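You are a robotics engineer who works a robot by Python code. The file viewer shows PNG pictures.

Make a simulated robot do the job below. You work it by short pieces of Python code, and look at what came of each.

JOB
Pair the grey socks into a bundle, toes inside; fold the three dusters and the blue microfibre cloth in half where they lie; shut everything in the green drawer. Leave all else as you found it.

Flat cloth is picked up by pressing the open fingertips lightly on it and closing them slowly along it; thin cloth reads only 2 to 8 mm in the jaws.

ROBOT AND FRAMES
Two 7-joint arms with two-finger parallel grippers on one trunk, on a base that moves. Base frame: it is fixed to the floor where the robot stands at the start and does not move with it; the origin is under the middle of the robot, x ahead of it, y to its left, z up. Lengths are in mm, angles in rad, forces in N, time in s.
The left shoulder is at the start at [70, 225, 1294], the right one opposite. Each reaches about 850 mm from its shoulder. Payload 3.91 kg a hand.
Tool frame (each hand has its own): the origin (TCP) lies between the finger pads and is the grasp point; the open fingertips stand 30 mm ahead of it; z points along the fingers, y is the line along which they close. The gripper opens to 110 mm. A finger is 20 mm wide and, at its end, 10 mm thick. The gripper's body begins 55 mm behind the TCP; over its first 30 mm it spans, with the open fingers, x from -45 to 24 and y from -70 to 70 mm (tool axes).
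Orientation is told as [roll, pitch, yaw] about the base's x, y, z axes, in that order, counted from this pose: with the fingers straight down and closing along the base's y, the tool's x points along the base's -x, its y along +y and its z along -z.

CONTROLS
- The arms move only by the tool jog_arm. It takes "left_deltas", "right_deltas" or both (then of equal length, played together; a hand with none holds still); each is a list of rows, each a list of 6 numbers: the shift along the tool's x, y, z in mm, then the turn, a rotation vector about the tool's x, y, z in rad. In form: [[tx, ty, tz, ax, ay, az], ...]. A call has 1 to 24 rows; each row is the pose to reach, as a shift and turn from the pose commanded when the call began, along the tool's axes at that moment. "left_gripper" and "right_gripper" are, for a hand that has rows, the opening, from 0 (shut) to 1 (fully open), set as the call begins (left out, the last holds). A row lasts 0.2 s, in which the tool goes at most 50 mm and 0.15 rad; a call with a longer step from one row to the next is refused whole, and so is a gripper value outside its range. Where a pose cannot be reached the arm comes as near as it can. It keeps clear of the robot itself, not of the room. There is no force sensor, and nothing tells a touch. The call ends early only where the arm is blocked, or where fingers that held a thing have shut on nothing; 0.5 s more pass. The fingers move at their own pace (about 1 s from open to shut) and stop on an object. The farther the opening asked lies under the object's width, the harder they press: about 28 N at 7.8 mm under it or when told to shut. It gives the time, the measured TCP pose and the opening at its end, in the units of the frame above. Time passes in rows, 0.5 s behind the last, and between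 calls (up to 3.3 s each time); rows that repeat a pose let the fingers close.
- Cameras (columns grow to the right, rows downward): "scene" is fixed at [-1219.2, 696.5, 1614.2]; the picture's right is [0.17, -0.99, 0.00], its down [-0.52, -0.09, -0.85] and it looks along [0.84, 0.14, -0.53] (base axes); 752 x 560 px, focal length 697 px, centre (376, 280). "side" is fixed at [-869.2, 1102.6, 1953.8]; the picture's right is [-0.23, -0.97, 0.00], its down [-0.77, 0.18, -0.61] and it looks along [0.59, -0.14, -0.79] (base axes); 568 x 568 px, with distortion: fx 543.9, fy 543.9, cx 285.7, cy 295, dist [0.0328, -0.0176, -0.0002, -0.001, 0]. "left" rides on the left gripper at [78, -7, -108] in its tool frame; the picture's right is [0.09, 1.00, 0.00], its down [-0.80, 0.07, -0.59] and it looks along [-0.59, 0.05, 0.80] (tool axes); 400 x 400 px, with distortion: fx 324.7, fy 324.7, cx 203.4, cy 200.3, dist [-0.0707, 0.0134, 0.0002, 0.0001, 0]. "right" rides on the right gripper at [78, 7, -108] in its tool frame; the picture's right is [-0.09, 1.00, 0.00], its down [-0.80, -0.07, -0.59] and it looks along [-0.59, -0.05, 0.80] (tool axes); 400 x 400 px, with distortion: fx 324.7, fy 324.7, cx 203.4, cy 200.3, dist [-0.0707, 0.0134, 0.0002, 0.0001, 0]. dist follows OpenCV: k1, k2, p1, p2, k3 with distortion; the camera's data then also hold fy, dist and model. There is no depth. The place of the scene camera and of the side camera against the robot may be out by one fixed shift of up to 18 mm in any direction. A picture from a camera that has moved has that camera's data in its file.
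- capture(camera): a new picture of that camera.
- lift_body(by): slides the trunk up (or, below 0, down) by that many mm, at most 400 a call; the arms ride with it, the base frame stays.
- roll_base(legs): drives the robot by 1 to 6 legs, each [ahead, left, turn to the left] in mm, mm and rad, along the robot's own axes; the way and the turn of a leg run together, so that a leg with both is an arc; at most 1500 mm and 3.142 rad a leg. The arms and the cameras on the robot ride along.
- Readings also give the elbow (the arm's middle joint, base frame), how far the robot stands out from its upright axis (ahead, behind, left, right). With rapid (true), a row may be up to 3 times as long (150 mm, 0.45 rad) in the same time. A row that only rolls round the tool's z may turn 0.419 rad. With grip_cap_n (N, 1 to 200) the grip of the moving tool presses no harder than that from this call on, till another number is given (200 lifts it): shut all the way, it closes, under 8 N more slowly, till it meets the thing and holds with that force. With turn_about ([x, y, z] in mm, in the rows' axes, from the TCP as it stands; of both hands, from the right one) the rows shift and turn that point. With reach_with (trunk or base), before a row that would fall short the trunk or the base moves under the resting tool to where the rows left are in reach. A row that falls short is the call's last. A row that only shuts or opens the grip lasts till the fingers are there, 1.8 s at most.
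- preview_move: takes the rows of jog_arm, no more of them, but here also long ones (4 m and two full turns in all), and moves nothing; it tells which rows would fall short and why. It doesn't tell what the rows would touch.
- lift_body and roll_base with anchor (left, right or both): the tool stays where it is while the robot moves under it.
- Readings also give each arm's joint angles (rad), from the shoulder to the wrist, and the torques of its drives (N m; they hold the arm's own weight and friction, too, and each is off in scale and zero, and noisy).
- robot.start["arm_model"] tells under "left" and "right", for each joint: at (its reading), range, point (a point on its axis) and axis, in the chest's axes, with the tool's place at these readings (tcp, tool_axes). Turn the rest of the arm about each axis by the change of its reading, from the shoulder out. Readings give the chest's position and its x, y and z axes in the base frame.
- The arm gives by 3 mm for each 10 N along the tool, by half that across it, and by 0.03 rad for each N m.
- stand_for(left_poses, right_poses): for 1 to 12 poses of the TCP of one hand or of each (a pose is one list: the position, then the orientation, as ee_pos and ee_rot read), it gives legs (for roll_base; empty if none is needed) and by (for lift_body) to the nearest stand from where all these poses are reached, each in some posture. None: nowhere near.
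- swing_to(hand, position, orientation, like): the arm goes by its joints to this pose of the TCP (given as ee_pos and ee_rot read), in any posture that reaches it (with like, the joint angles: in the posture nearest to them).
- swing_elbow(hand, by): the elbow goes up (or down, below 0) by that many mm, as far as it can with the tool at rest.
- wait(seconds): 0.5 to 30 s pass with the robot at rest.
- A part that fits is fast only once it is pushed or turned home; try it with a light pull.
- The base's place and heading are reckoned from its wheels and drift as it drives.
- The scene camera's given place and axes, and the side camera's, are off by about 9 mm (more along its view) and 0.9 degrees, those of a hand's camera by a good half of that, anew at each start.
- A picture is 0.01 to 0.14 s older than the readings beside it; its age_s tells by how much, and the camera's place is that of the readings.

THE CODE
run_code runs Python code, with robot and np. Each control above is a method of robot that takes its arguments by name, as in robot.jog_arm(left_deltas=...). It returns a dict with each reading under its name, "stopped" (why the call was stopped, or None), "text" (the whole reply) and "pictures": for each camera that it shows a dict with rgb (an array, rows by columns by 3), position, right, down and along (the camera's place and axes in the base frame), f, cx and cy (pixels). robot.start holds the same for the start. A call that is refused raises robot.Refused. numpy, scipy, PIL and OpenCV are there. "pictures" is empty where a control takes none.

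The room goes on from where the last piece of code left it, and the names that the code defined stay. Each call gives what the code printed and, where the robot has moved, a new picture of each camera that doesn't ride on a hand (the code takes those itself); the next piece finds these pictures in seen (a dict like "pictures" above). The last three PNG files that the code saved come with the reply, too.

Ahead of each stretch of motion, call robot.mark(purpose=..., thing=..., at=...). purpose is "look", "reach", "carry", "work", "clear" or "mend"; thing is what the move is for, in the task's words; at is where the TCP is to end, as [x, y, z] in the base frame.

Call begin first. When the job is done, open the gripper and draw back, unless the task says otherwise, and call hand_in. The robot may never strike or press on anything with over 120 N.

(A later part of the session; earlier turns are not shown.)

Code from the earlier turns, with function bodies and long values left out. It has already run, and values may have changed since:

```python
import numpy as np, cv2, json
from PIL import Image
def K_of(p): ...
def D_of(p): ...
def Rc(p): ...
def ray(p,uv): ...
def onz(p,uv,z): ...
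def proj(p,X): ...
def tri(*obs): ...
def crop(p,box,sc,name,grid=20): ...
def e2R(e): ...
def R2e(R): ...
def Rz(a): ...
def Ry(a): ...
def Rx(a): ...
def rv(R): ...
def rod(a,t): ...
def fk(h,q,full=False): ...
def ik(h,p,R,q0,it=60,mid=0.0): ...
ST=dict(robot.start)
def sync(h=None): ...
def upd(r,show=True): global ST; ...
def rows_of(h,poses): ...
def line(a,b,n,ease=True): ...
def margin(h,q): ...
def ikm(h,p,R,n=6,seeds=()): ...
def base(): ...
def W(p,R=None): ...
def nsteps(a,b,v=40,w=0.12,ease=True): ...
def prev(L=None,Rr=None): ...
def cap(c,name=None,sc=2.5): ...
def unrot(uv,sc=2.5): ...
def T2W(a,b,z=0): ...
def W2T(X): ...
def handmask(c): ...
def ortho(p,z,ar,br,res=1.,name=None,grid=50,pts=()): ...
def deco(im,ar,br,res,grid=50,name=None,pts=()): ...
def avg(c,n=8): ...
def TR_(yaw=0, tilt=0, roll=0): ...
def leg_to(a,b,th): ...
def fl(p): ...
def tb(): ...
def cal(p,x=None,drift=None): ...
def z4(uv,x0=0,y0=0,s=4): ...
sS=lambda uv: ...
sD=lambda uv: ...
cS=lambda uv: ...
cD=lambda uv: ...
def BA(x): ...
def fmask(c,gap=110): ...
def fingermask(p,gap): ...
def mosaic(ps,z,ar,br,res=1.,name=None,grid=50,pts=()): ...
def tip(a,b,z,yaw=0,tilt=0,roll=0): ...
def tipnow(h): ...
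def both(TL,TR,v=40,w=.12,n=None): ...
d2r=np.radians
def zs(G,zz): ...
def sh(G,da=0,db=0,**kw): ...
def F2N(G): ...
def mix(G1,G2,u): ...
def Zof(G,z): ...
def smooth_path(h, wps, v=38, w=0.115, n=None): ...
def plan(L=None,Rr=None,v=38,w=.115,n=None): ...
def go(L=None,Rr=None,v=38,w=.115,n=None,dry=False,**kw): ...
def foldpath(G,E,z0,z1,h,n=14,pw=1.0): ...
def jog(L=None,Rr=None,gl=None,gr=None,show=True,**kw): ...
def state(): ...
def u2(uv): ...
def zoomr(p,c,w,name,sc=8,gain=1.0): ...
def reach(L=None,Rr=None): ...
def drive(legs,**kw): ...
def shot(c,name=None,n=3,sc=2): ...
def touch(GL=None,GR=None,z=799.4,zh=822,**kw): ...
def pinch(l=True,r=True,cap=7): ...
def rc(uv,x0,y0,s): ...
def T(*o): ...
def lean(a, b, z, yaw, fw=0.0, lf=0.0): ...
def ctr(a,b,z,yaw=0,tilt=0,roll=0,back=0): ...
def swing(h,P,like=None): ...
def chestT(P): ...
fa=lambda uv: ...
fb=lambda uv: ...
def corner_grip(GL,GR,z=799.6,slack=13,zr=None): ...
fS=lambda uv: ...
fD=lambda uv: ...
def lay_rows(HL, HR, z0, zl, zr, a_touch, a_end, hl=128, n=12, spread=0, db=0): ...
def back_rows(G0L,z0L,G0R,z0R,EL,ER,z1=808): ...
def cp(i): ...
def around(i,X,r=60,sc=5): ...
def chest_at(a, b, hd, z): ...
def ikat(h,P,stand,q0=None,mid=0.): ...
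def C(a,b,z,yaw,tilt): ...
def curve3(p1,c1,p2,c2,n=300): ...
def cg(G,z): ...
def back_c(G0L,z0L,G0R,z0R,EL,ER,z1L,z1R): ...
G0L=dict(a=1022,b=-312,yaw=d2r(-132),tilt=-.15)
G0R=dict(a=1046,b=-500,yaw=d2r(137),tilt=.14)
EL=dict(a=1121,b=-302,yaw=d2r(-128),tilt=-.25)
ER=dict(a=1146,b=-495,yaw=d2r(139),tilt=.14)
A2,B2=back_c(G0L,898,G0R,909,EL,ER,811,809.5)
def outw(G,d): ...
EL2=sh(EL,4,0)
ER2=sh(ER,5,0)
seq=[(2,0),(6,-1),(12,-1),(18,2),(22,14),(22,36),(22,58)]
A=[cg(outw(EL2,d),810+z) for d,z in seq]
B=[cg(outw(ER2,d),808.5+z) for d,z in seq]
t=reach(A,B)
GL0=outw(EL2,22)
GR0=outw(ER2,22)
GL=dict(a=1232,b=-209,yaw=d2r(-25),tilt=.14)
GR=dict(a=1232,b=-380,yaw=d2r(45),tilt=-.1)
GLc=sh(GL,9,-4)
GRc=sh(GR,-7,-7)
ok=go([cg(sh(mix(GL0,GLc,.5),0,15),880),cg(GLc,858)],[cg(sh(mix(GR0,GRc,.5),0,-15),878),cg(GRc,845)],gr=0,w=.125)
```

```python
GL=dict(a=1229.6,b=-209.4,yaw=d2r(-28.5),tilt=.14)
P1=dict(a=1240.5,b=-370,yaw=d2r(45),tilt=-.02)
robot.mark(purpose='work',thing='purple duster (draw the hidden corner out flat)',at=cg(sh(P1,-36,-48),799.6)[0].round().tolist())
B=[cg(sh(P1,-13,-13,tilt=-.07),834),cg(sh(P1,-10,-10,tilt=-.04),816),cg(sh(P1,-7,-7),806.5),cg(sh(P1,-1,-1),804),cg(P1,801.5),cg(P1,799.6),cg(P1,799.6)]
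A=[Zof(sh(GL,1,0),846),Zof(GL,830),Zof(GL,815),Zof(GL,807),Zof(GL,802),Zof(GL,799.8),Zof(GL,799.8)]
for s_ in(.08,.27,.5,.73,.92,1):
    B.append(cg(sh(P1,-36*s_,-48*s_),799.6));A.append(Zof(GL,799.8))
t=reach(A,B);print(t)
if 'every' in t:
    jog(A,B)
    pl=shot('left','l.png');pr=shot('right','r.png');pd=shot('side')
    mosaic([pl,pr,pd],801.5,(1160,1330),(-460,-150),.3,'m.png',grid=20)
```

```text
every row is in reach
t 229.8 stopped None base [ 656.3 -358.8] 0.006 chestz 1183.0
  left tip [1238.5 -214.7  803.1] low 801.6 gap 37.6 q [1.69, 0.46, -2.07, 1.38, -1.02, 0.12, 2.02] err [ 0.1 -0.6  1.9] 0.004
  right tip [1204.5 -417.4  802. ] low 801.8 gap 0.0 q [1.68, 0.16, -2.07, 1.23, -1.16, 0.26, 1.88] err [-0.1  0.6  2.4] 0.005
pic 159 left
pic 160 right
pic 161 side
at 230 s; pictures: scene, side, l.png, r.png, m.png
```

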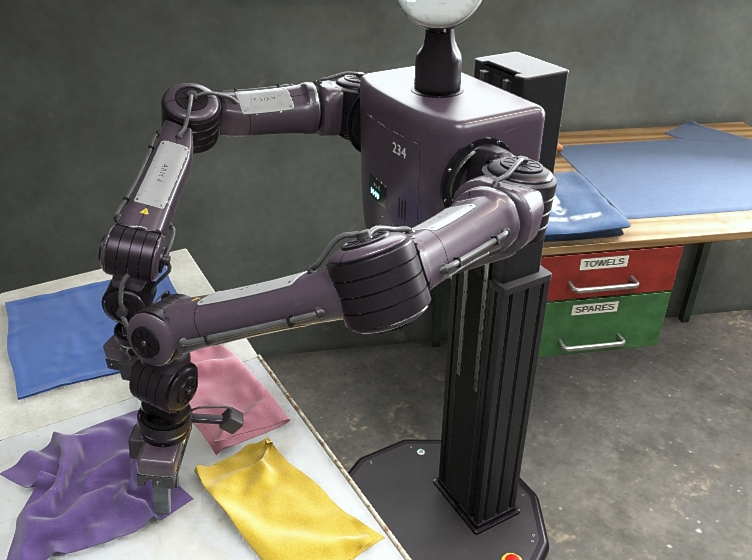

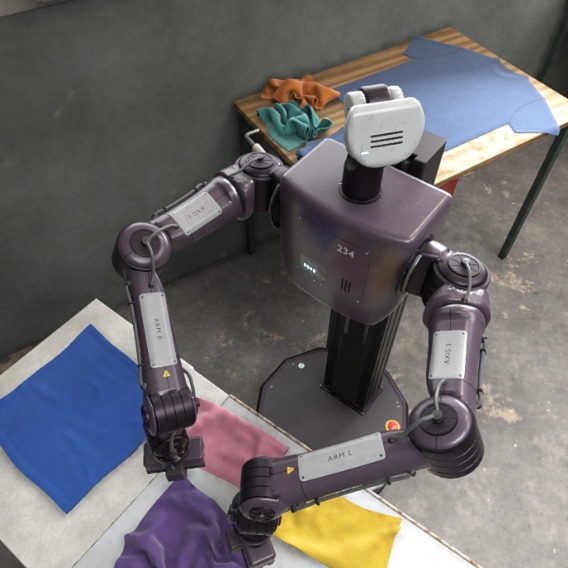

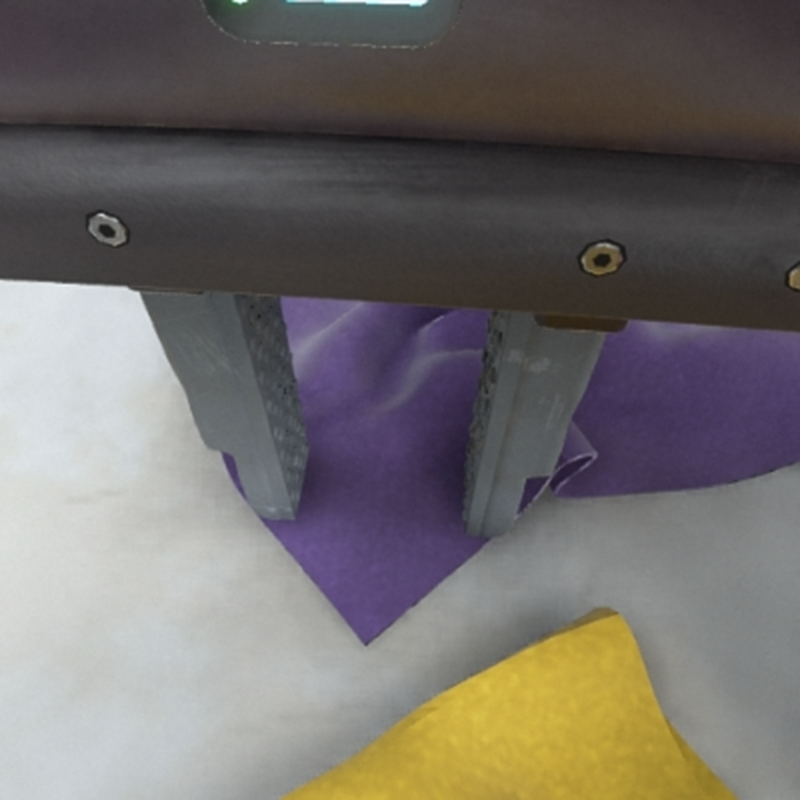

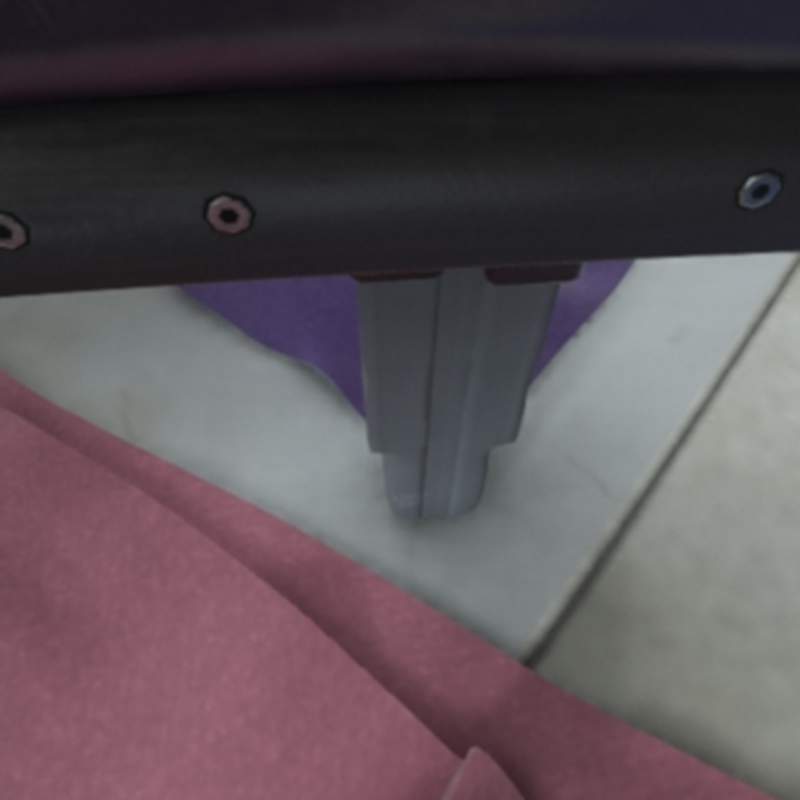

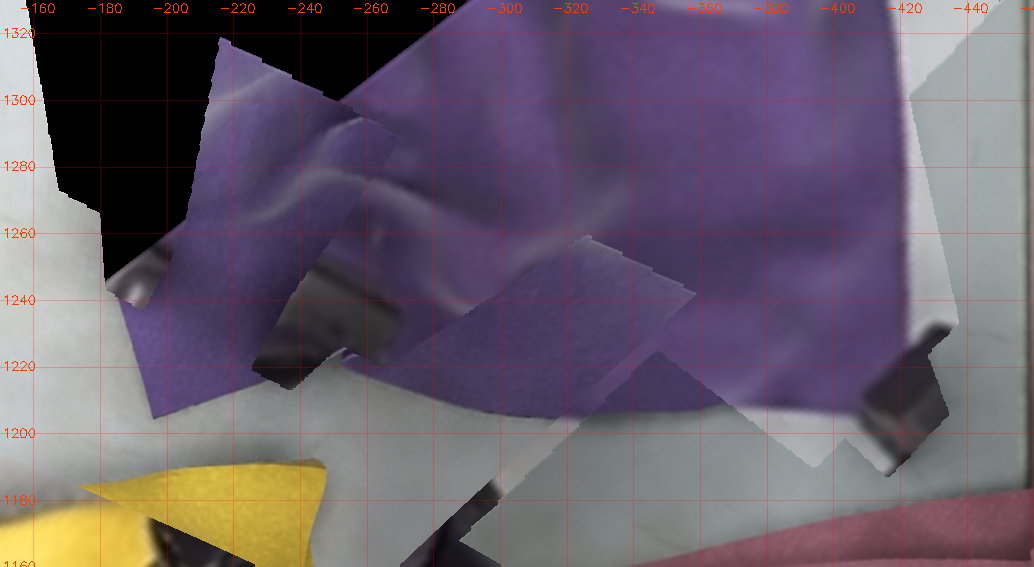

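```python
E1=[W2T(onz(pr,u2(q),801.5))[:2].round(1) for q in[(185,292),(260,342),(335,383),(364,420)]];E2=[W2T(onz(pr,u2(q),801.5))[:2].round(1) for q in[(632,265),(580,328),(532,382)]]
print(E1,E2)
```

```text
[array([1205.7, -325.9]), array([1207. , -356.6]), array([1210.1, -381.6]), array([1206.5, -394.9])] [array([1300.9, -419.1]), array([1268.2, -420.2]), array([1243.7, -420.3])]
at 230 s; pictures: none, as the robot has not moved
```

```python
GR=dict(a=1225.5,b=-400,yaw=d2r(45),tilt=.14)
robot.mark(purpose='reach',thing='purple duster (near-right corner)',at=Zof(GR,799.6)[0].round().tolist())
P2=sh(P1,-36,-48);GRc=sh(GR,7,7)
B=[cg(P2,806),cg(mix(P2,GRc,.25),812),cg(mix(P2,GRc,.65),814),Zof(GR,811),Zof(GR,806),Zof(GR,802),Zof(GR,799.6)]
t=reach(None,B);print(t)
if 'every' in t:
    jog(None,B,gr=38/110,grip_cap_n=200)
    pr=shot('right','r.png')
```

```text
every row is in reach
t 231.5 stopped None base [ 656.3 -358.8] 0.006 chestz 1184.5
  left tip [1238.6 -215.1  803.1] low 801.6 gap 37.6 q [1.69, 0.46, -2.07, 1.38, -1.02, 0.12, 2.02] err [ 0.2 -0.9  1.9] 0.006
  right tip [1231.6 -392.9  803.3] low 801.9 gap 38.0 q [1.66, 0.19, -2.05, 1.25, -1.02, 0.18, 1.89] err [-0.9  0.1  2.3] 0.004
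pic 162 right
at 232 s; pictures: scene, side, r.png
```

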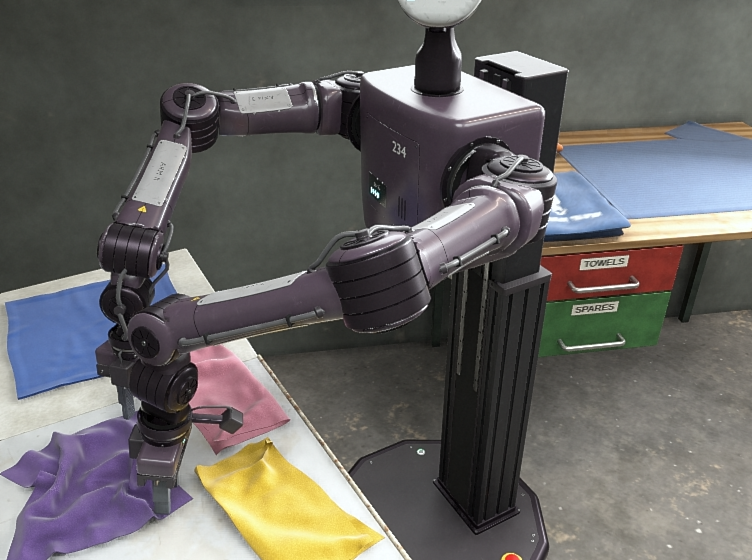

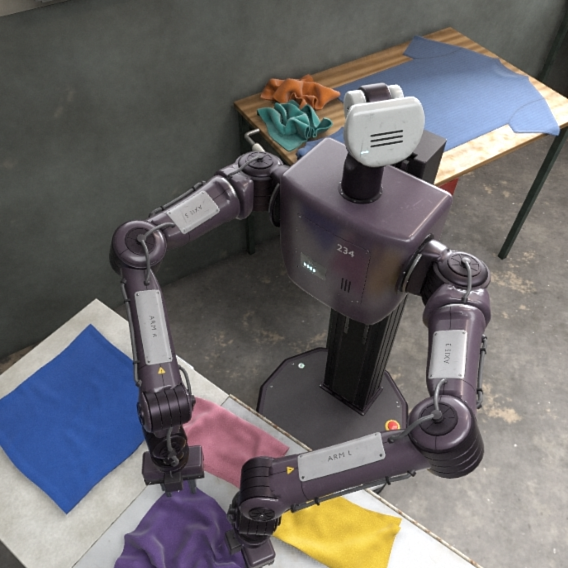

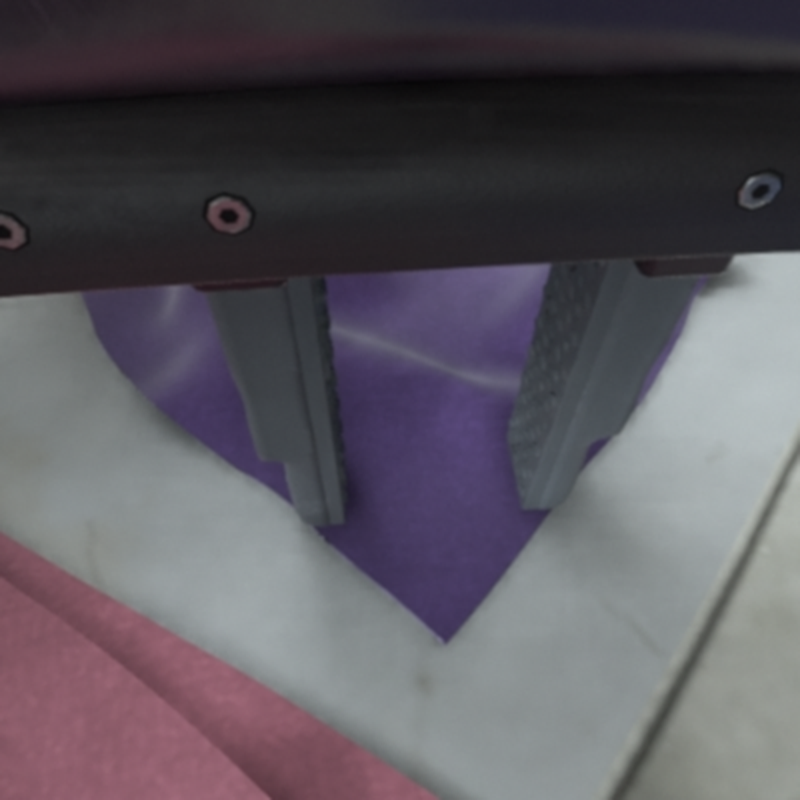

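```python
pinch()
if ST['left_finger_gap']>1 and ST['right_finger_gap']>1:
    robot.mark(purpose='work',thing='purple duster (lift by two corners to fold it)',at=C(1245,-207,1085,-45,.18)[0].round().tolist())
    A=[C(1239,-214,830,-30,.14),C(1245,-210,930,-38,.16),C(1245,-207,1085,-45,.18)]
    B=[C(1233,-393,830,45,.14),C(1243,-393,930,45,.16),C(1245,-395,1085,45,.18)]
    if go(A,B,v=36,grip_cap_n=20):
        pl=shot('left','l.png');pr=shot('right','r.png');ps=shot('scene');pd=shot('side')
```

```text
t 235.1 stopped None base [ 656.3 -358.8] 0.006 chestz 1184.4
  left tip [1238.9 -215.6  803.1] low 801.6 gap 2.8 q [1.68, 0.46, -2.06, 1.38, -1.02, 0.12, 2.01] err [ 0.4 -1.3  1.9] 0.009
  right tip [1231.9 -393.   803.3] low 801.9 gap 2.4 q [1.66, 0.19, -2.04, 1.24, -1.03, 0.18, 1.89] err [-0.6  0.1  2.3] 0.004
t 237.6 stopped None base [ 656.3 -358.8] 0.006 chestz 1184.6
  left tip [1244.7 -207.  1084.3] low 1082.5 gap 2.4 q [2.29, 0.43, -2.14, 1.35, -1.28, 0.67, 1.68] err [-0.2  0.1 -0.7] 0.005
  right tip [1243.8 -394.6 1084.8] low 1083.0 gap 2.0 q [2.25, 0.16, -2.08, 1.24, -1.24, 0.7, 1.88] err [-1.1  0.5 -0.2] 0.007
pic 163 left
pic 164 right
pic 165 scene
pic 166 side
at 239 s; pictures: scene, side, l.png, r.png
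```

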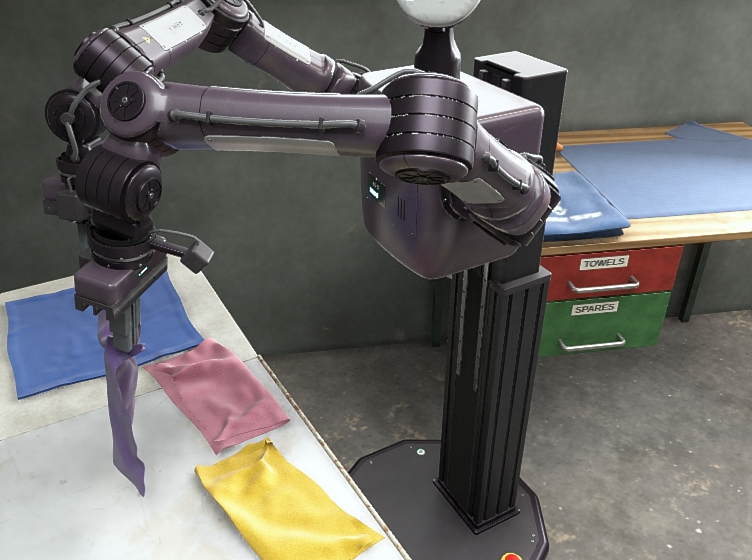

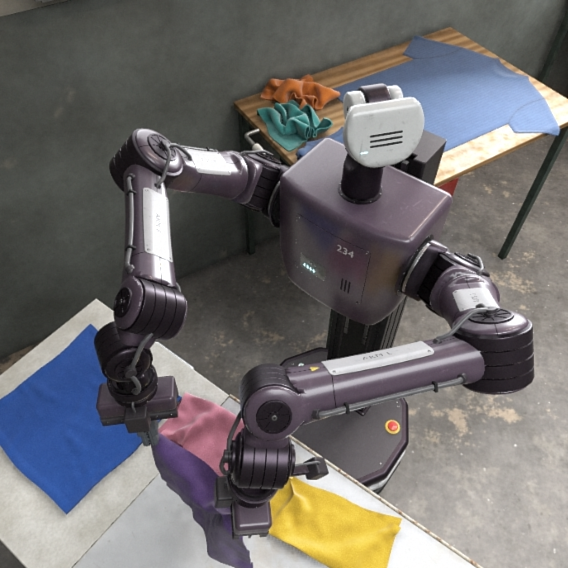

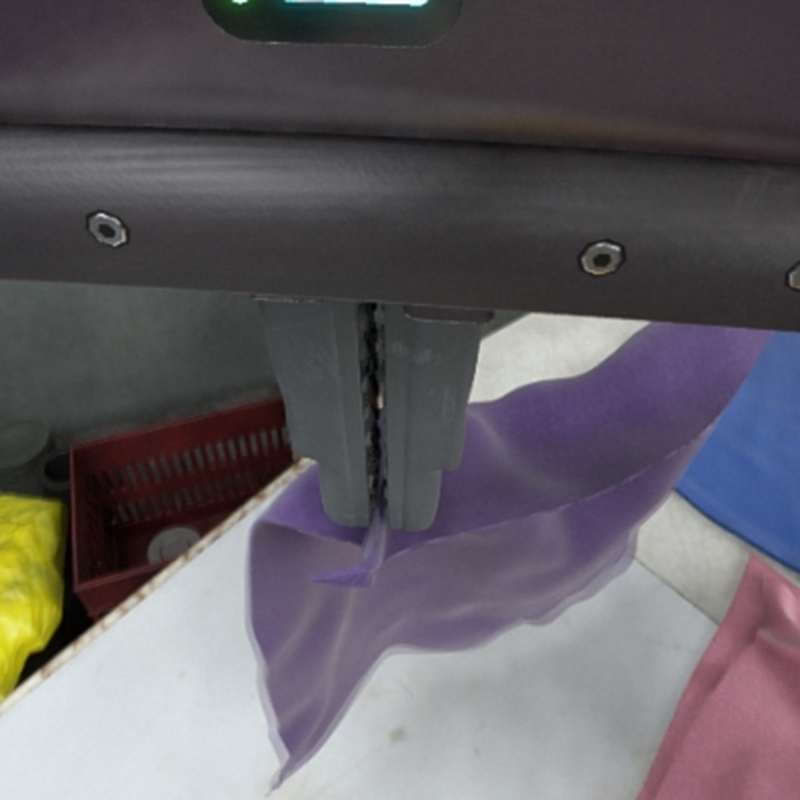

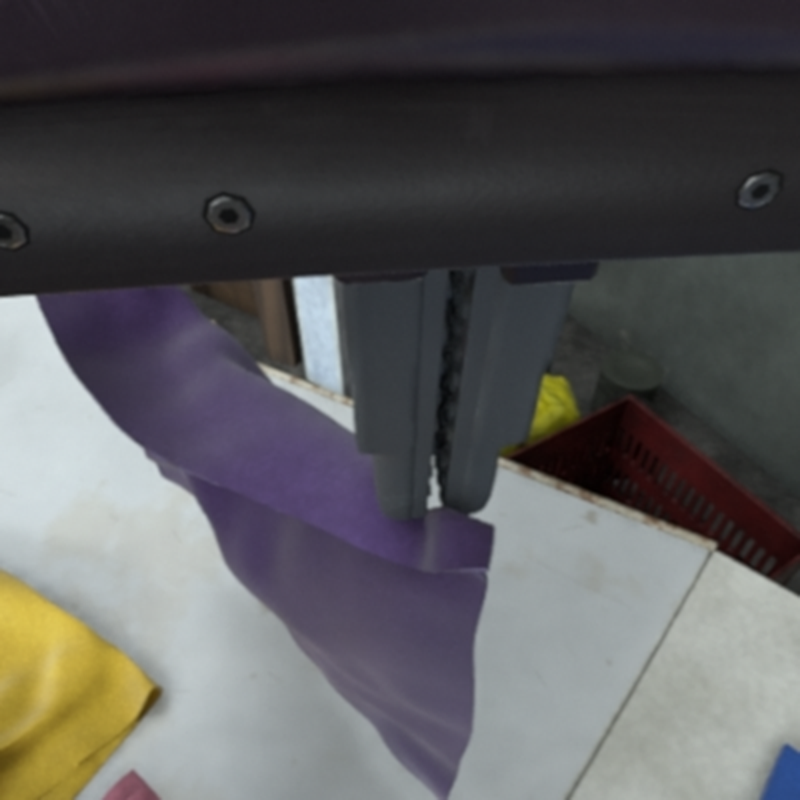

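```python
pl=shot('left','l.png');pr=shot('right',None);ps=shot('scene');pd=shot('side')
crop(ps,(70,250,190,510),4,'a.png');crop(pd,(120,410,290,568),6,'b.png')
```

```text
pic 167 left
pic 168 right
pic 169 scene
pic 170 side
at 239 s; pictures: l.png, a.png, b.png
```

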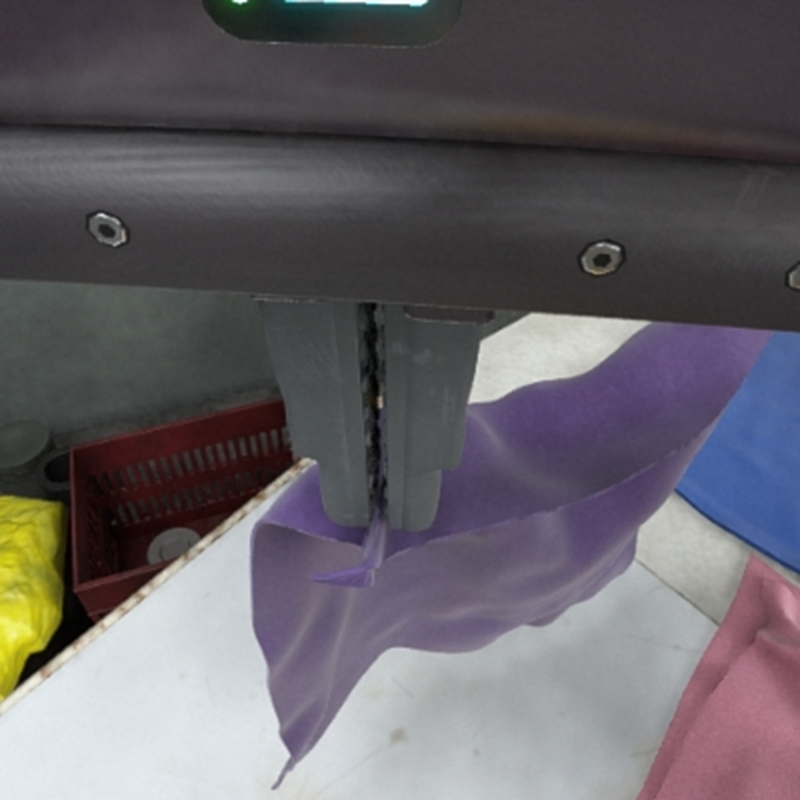

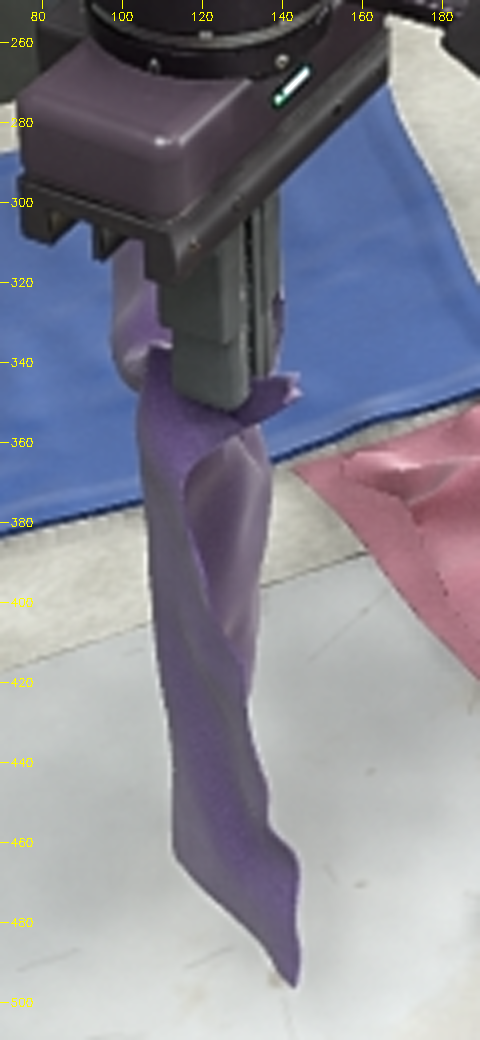

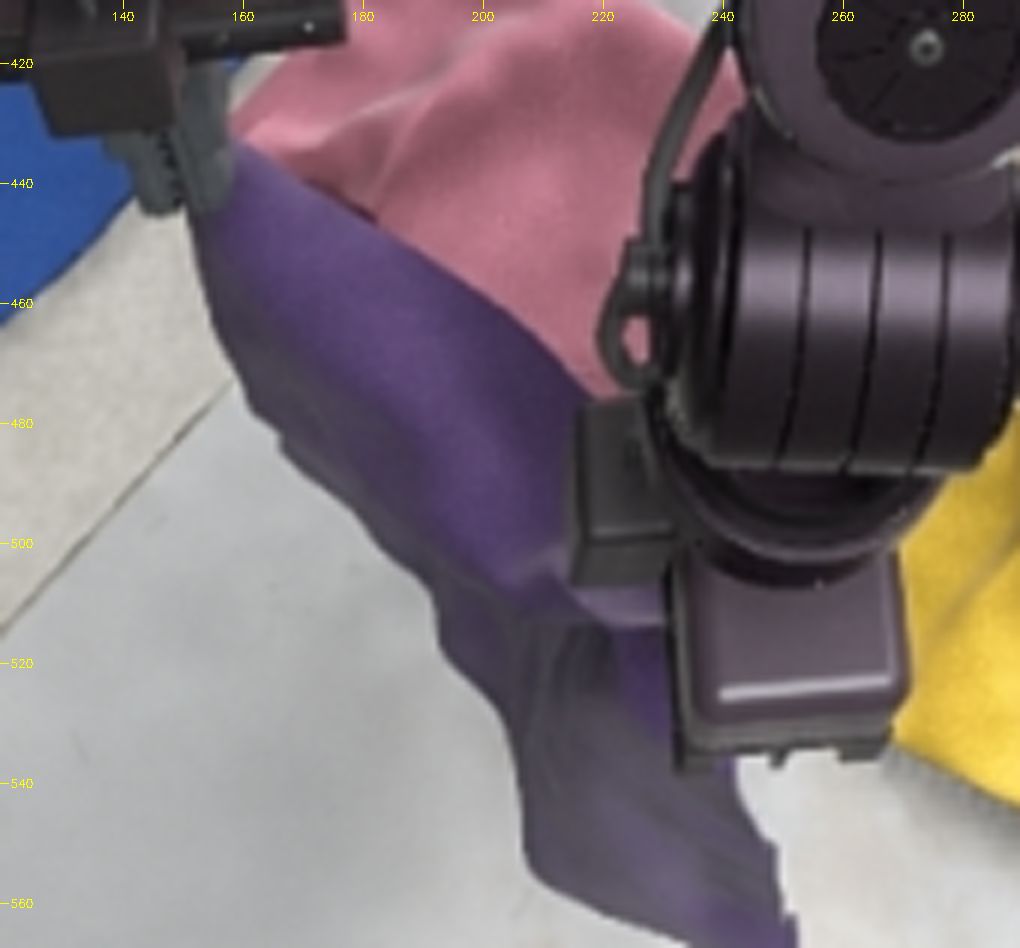

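```python
print('LL',T((ps,z4((295,987),70,250,4)),(pl,u2((273,790)))))
print('mid',T((ps,z4((175,852),70,250,4)),(pl,u2((388,648))),(pd,z4((530,868),120,410,6))))
Image.fromarray(cv2.resize(pr['rgb'][::-1,::-1],None,fx=2,fy=2,interpolation=cv2.INTER_CUBIC)).save('r.png')
c1=[u2(q) for q in[(637,535),(635,558),(600,592),(545,625),(525,626),(470,652),(388,648),(330,725)]]
c2=[u2(q) for q in[(450,805),(400,758),(365,712),(300,648),(285,622),(232,570),(205,512),(160,475),(145,450)]]
curve3(pl,c1,pr,c2)
```

```text
LL (array([1269., -163.,  876.]), [0.6, 0.6])
mid (array([1292., -253.,  866.]), [0.2, 1.9, 2.0])
[ 81. 132.] [([1228.0, -349.0, 954.0], -0.0)]
[ 82. 120.] [([1242.0, -416.0, 853.0], 2.5)]
[ 99. 103.] [([1252.0, -411.0, 804.0], 3.9)]
[127.  87.] [([1258.0, -358.0, 812.0], -0.0)]
[137.  86.] [([1248.0, -309.0, 886.0], -0.1)]
[164.  73.] [([1248.0, -263.0, 917.0], -0.3)]
[205.  75.] [([1255.0, -219.0, 968.0], -10.2)]
[234.  37.] [([1257.0, -190.0, 936.0], -1.2)]
at 239 s; pictures: r.png
```

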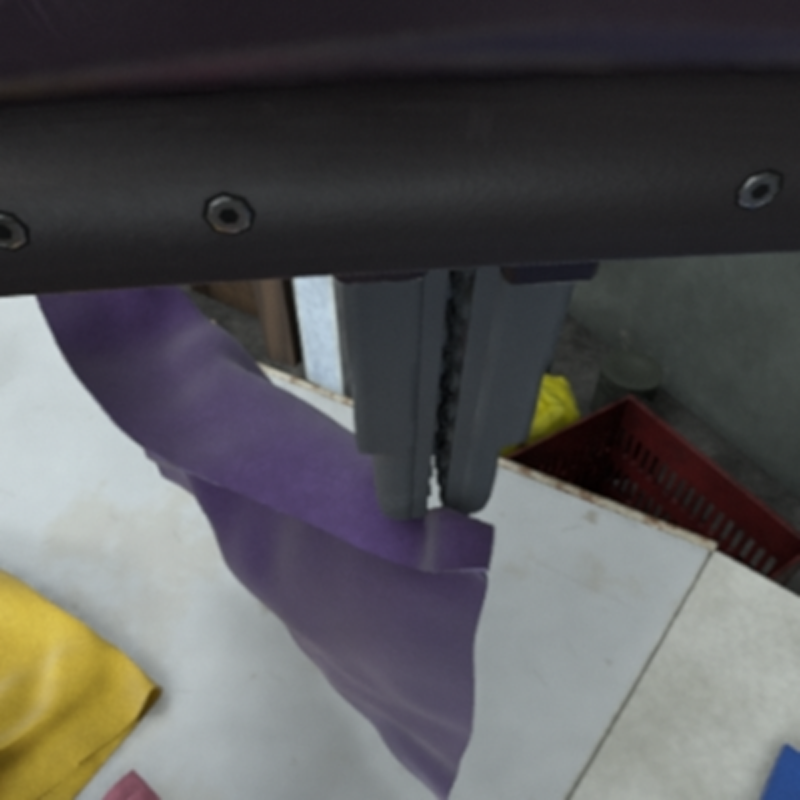

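```python
print('corner R',T((pr,u2((487,572))),(pd,z4((238,146),120,410,6))))
robot.mark(purpose='work',thing='purple duster (lay the lower half flat)',at=C(1352,-207,908,-45,.2)[0].round().tolist())
A=[];B=[]
for u_ in(.12,.35,.62,.86,1):
    A.append(C(1245-38*u_,-207-2*u_,1085+(1018-1085)*u_,-45,.18));B.append(C(1245-27*u_,-395,1085+(1042-1085)*u_,45,.18))
n=12
for i in range(1,n+1):
    t=i/n;u_=.55*t+.45*t*t*(3-2*t)
    A.append(C(1207+143*u_,-209,1018+(908-1018)*u_,-45,.18+.02*u_));B.append(C(1218+137*u_,-395,1042+(917-1042)*u_,45,.18+.02*u_))
t=reach(A,B);print(t)
if 'every' in t:
    jog(A,B)
    pl=shot('left','l.png');pr=shot('right','r.png');ps=shot('scene');pd=shot('side')
    mosaic([pl,pr,pd,ps],801.5,(1150,1450),(-480,-120),.4,'m.png',grid=20)
```

```text
corner R (array([1231., -409., 1070.]), [10.9, 10.9])
every row is in reach
t 243.5 stopped None base [ 656.3 -358.8] 0.006 chestz 1182.8
  left tip [1351.4 -210.   906.5] low 904.5 gap 2.4 q [1.81, 0.18, -2.22, 0.79, -1.04, 0.6, 1.53] err [ 1.4 -1.  -1.5] 0.001
  right tip [1354.3 -394.9  916. ] low 914.0 gap 2.0 q [1.79, -0.12, -2.33, 0.59, -1.0, 0.75, 1.72] err [-0.7  0.3 -1. ] 0.006
pic 171 left
pic 172 right
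pic 173 scene
pic 174 side
at 243 s; pictures: scene, side, l.png, r.png, m.png
```

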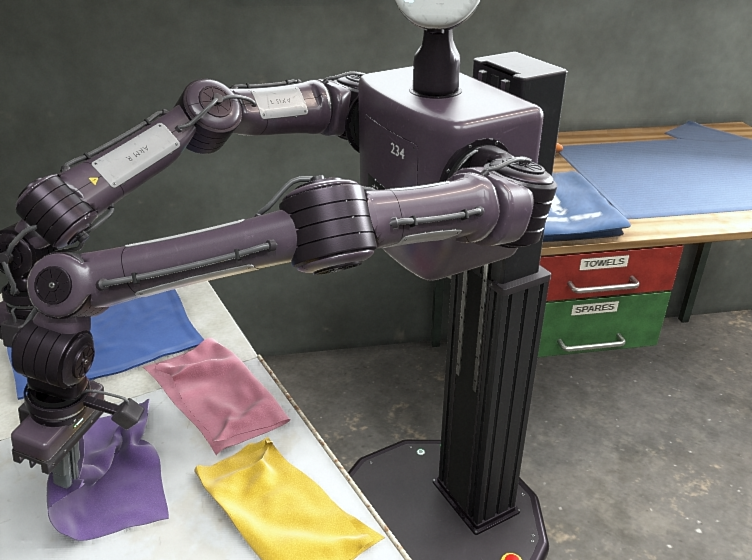

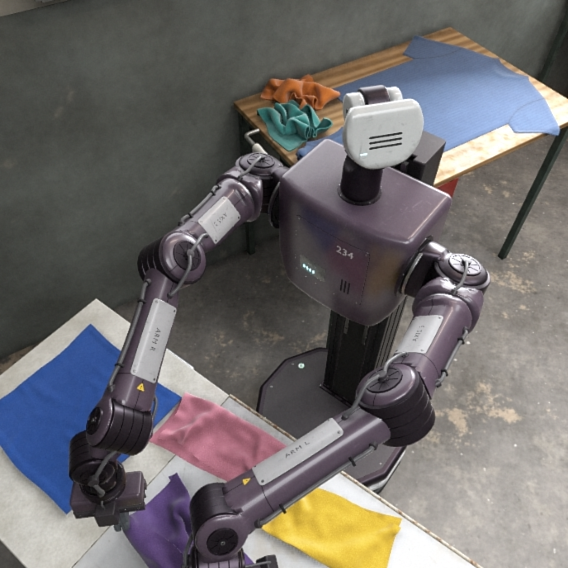

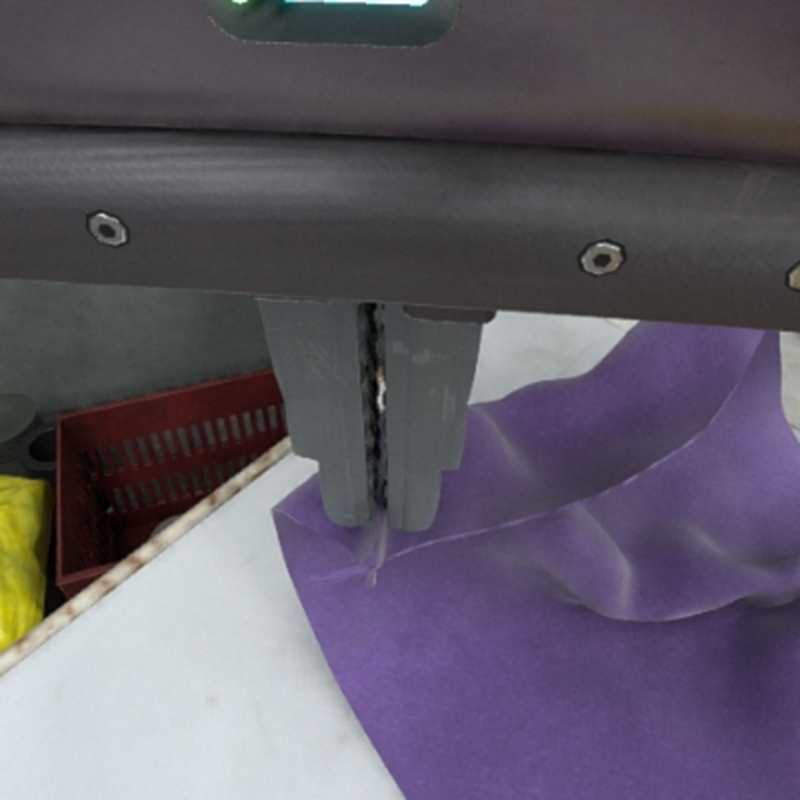

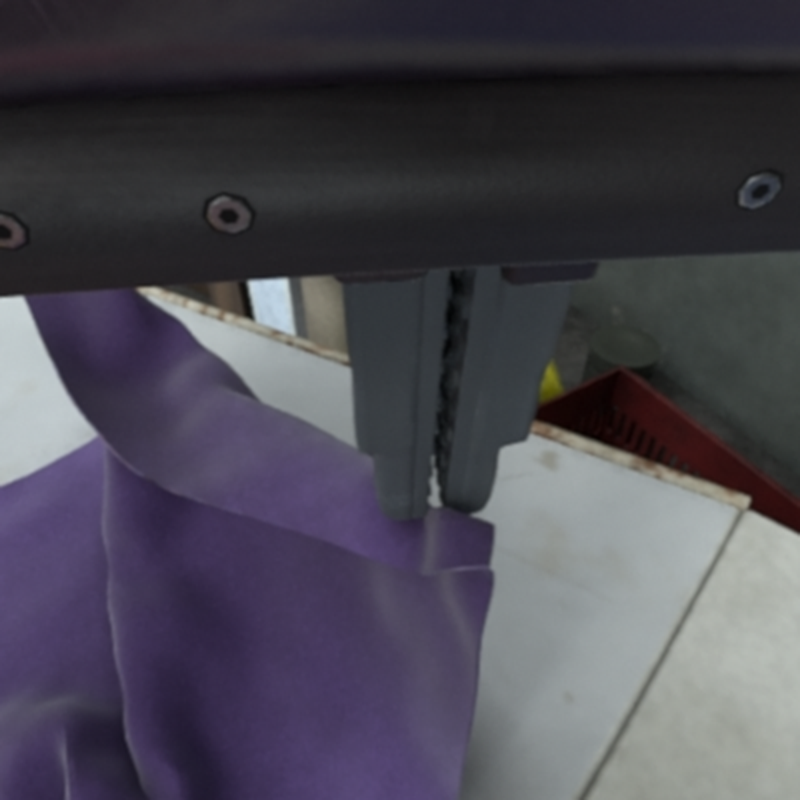

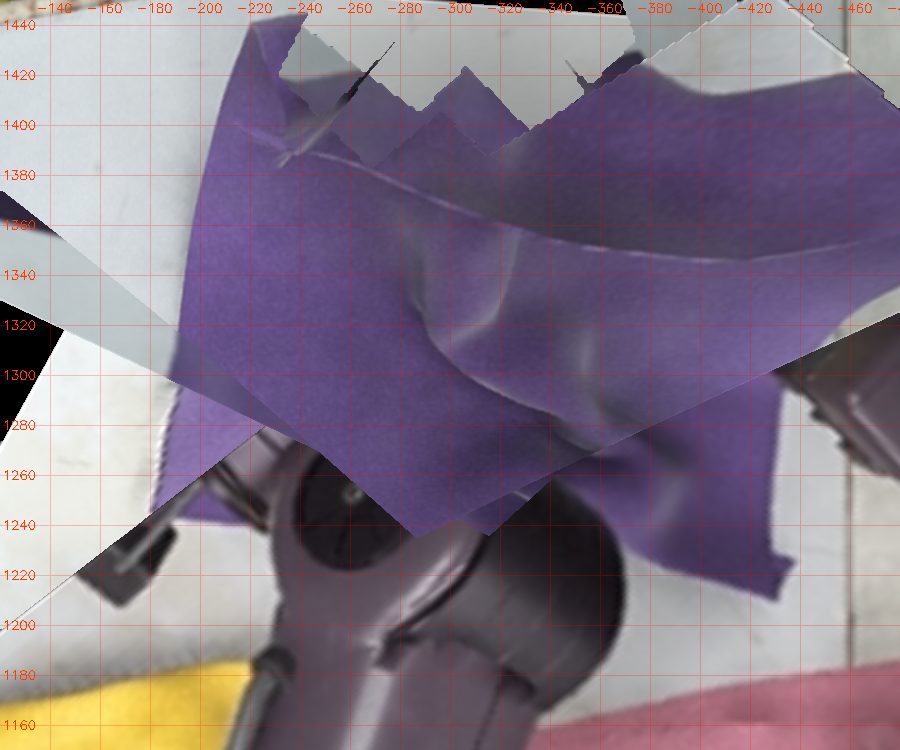

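```python
crop(ps,(30,380,190,555),6,'a.png');crop(pd,(100,460,220,568),7,'b.png')
mosaic([ps],801.5,(1150,1450),(-480,-120),.4,'m.png',grid=20)
```

```text
at 243 s; pictures: a.png, b.png, m.png
```

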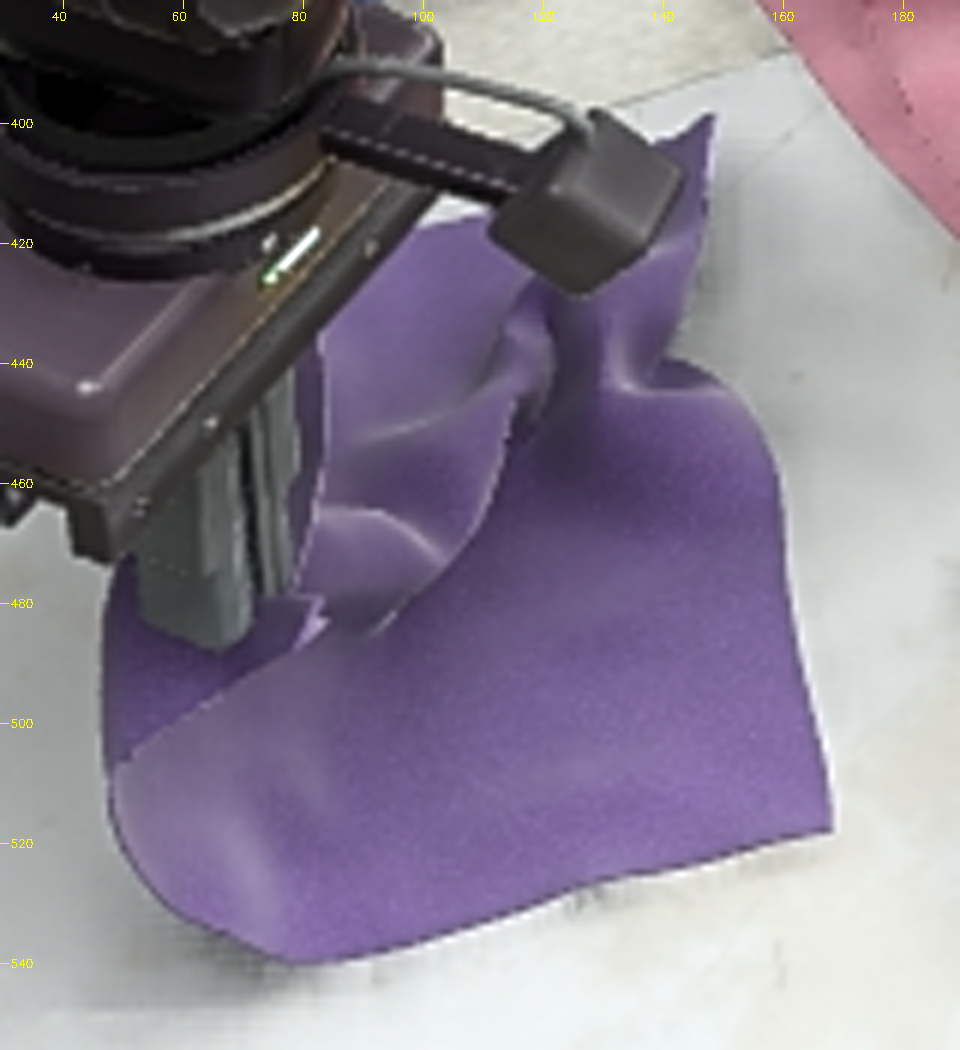

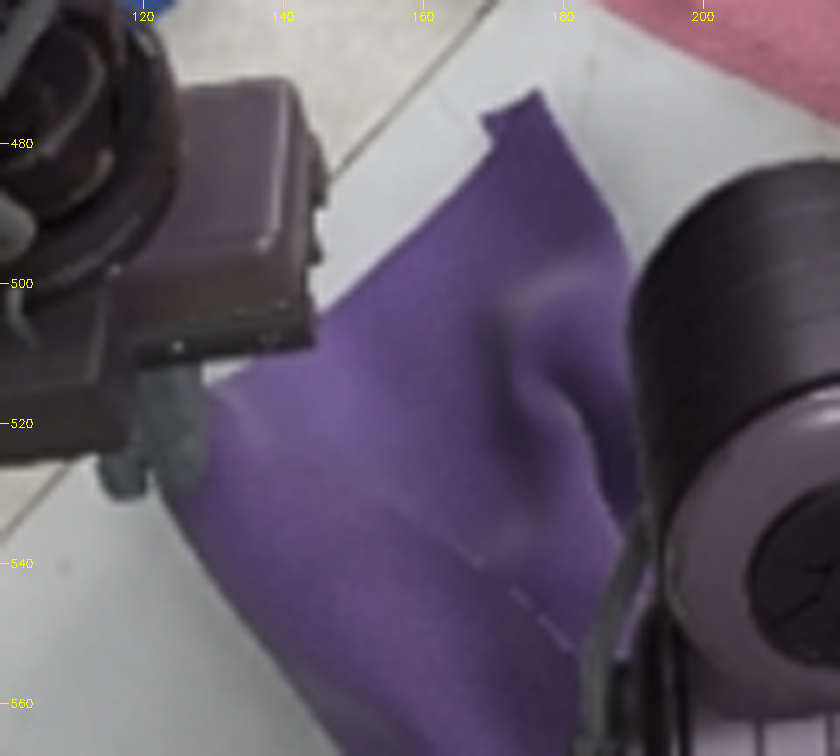

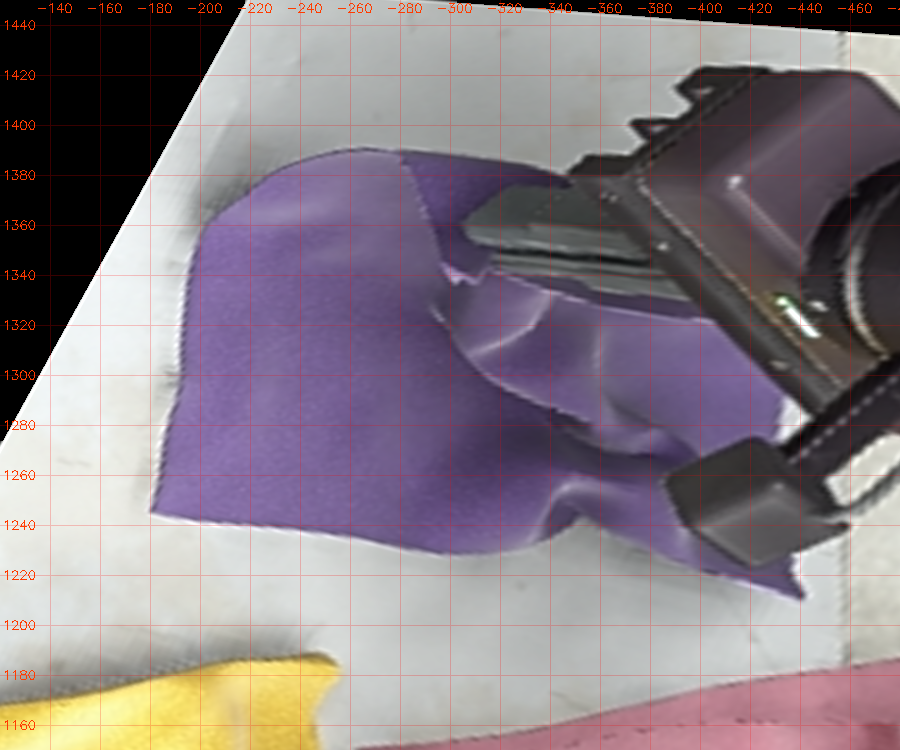

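```python
robot.mark(purpose='mend',thing='purple duster (pull the wrinkle out of the laid half)',at=C(1372,-395,918,45,.3)[0].round().tolist())
seq=[(1356,1359,916,928,.21),(1362,1368,932,950,.25),(1366,1377,946,970,.3),(1368,1383,952,980,.33),(1370,1385,948,974,.34),(1372,1383,934,954,.34),(1372,1378,918,932,.32),(1371,1372,910,920,.3)]
A=[C(al,-207,zl,-45,tl) for al,ar,zl,zr,tl in seq];B=[C(ar,-397,zr,45,tl) for al,ar,zl,zr,tl in seq]
print(np.round([np.linalg.norm((x[0]+30*x[1][:,2])-(y[0]+30*y[1][:,2])) for x,y in zip(A,B)]))
t=reach(A,B);print(t)
if 'every' in t:
    jog(A,B)
    pl=shot('left','l.png');pr=shot('right','r.png');ps=shot('scene');pd=shot('side')
    mosaic([ps],801.5,(1150,1450),(-480,-120),.4,'m.png',grid=20)
```

```text
[190. 191. 192. 193. 192. 191. 191. 190.]
every row is in reach
t 246.2 stopped None base [ 656.3 -358.8] 0.006 chestz 1182.8
  left tip [1371.4 -206.6  909.2] low 906.3 gap 2.4 q [1.78, 0.25, -2.15, 0.79, -0.98, 0.55, 1.51] err [ 0.3  0.4 -0.8] 0.003
  right tip [1371.6 -396.9  919.7] low 916.7 gap 2.0 q [1.78, -0.02, -2.19, 0.65, -0.96, 0.61, 1.68] err [-0.4  0.  -0.4] 0.005
pic 175 left
pic 176 right
pic 177 scene
pic 178 side
at 246 s; pictures: scene, side, l.png, r.png, m.png
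```

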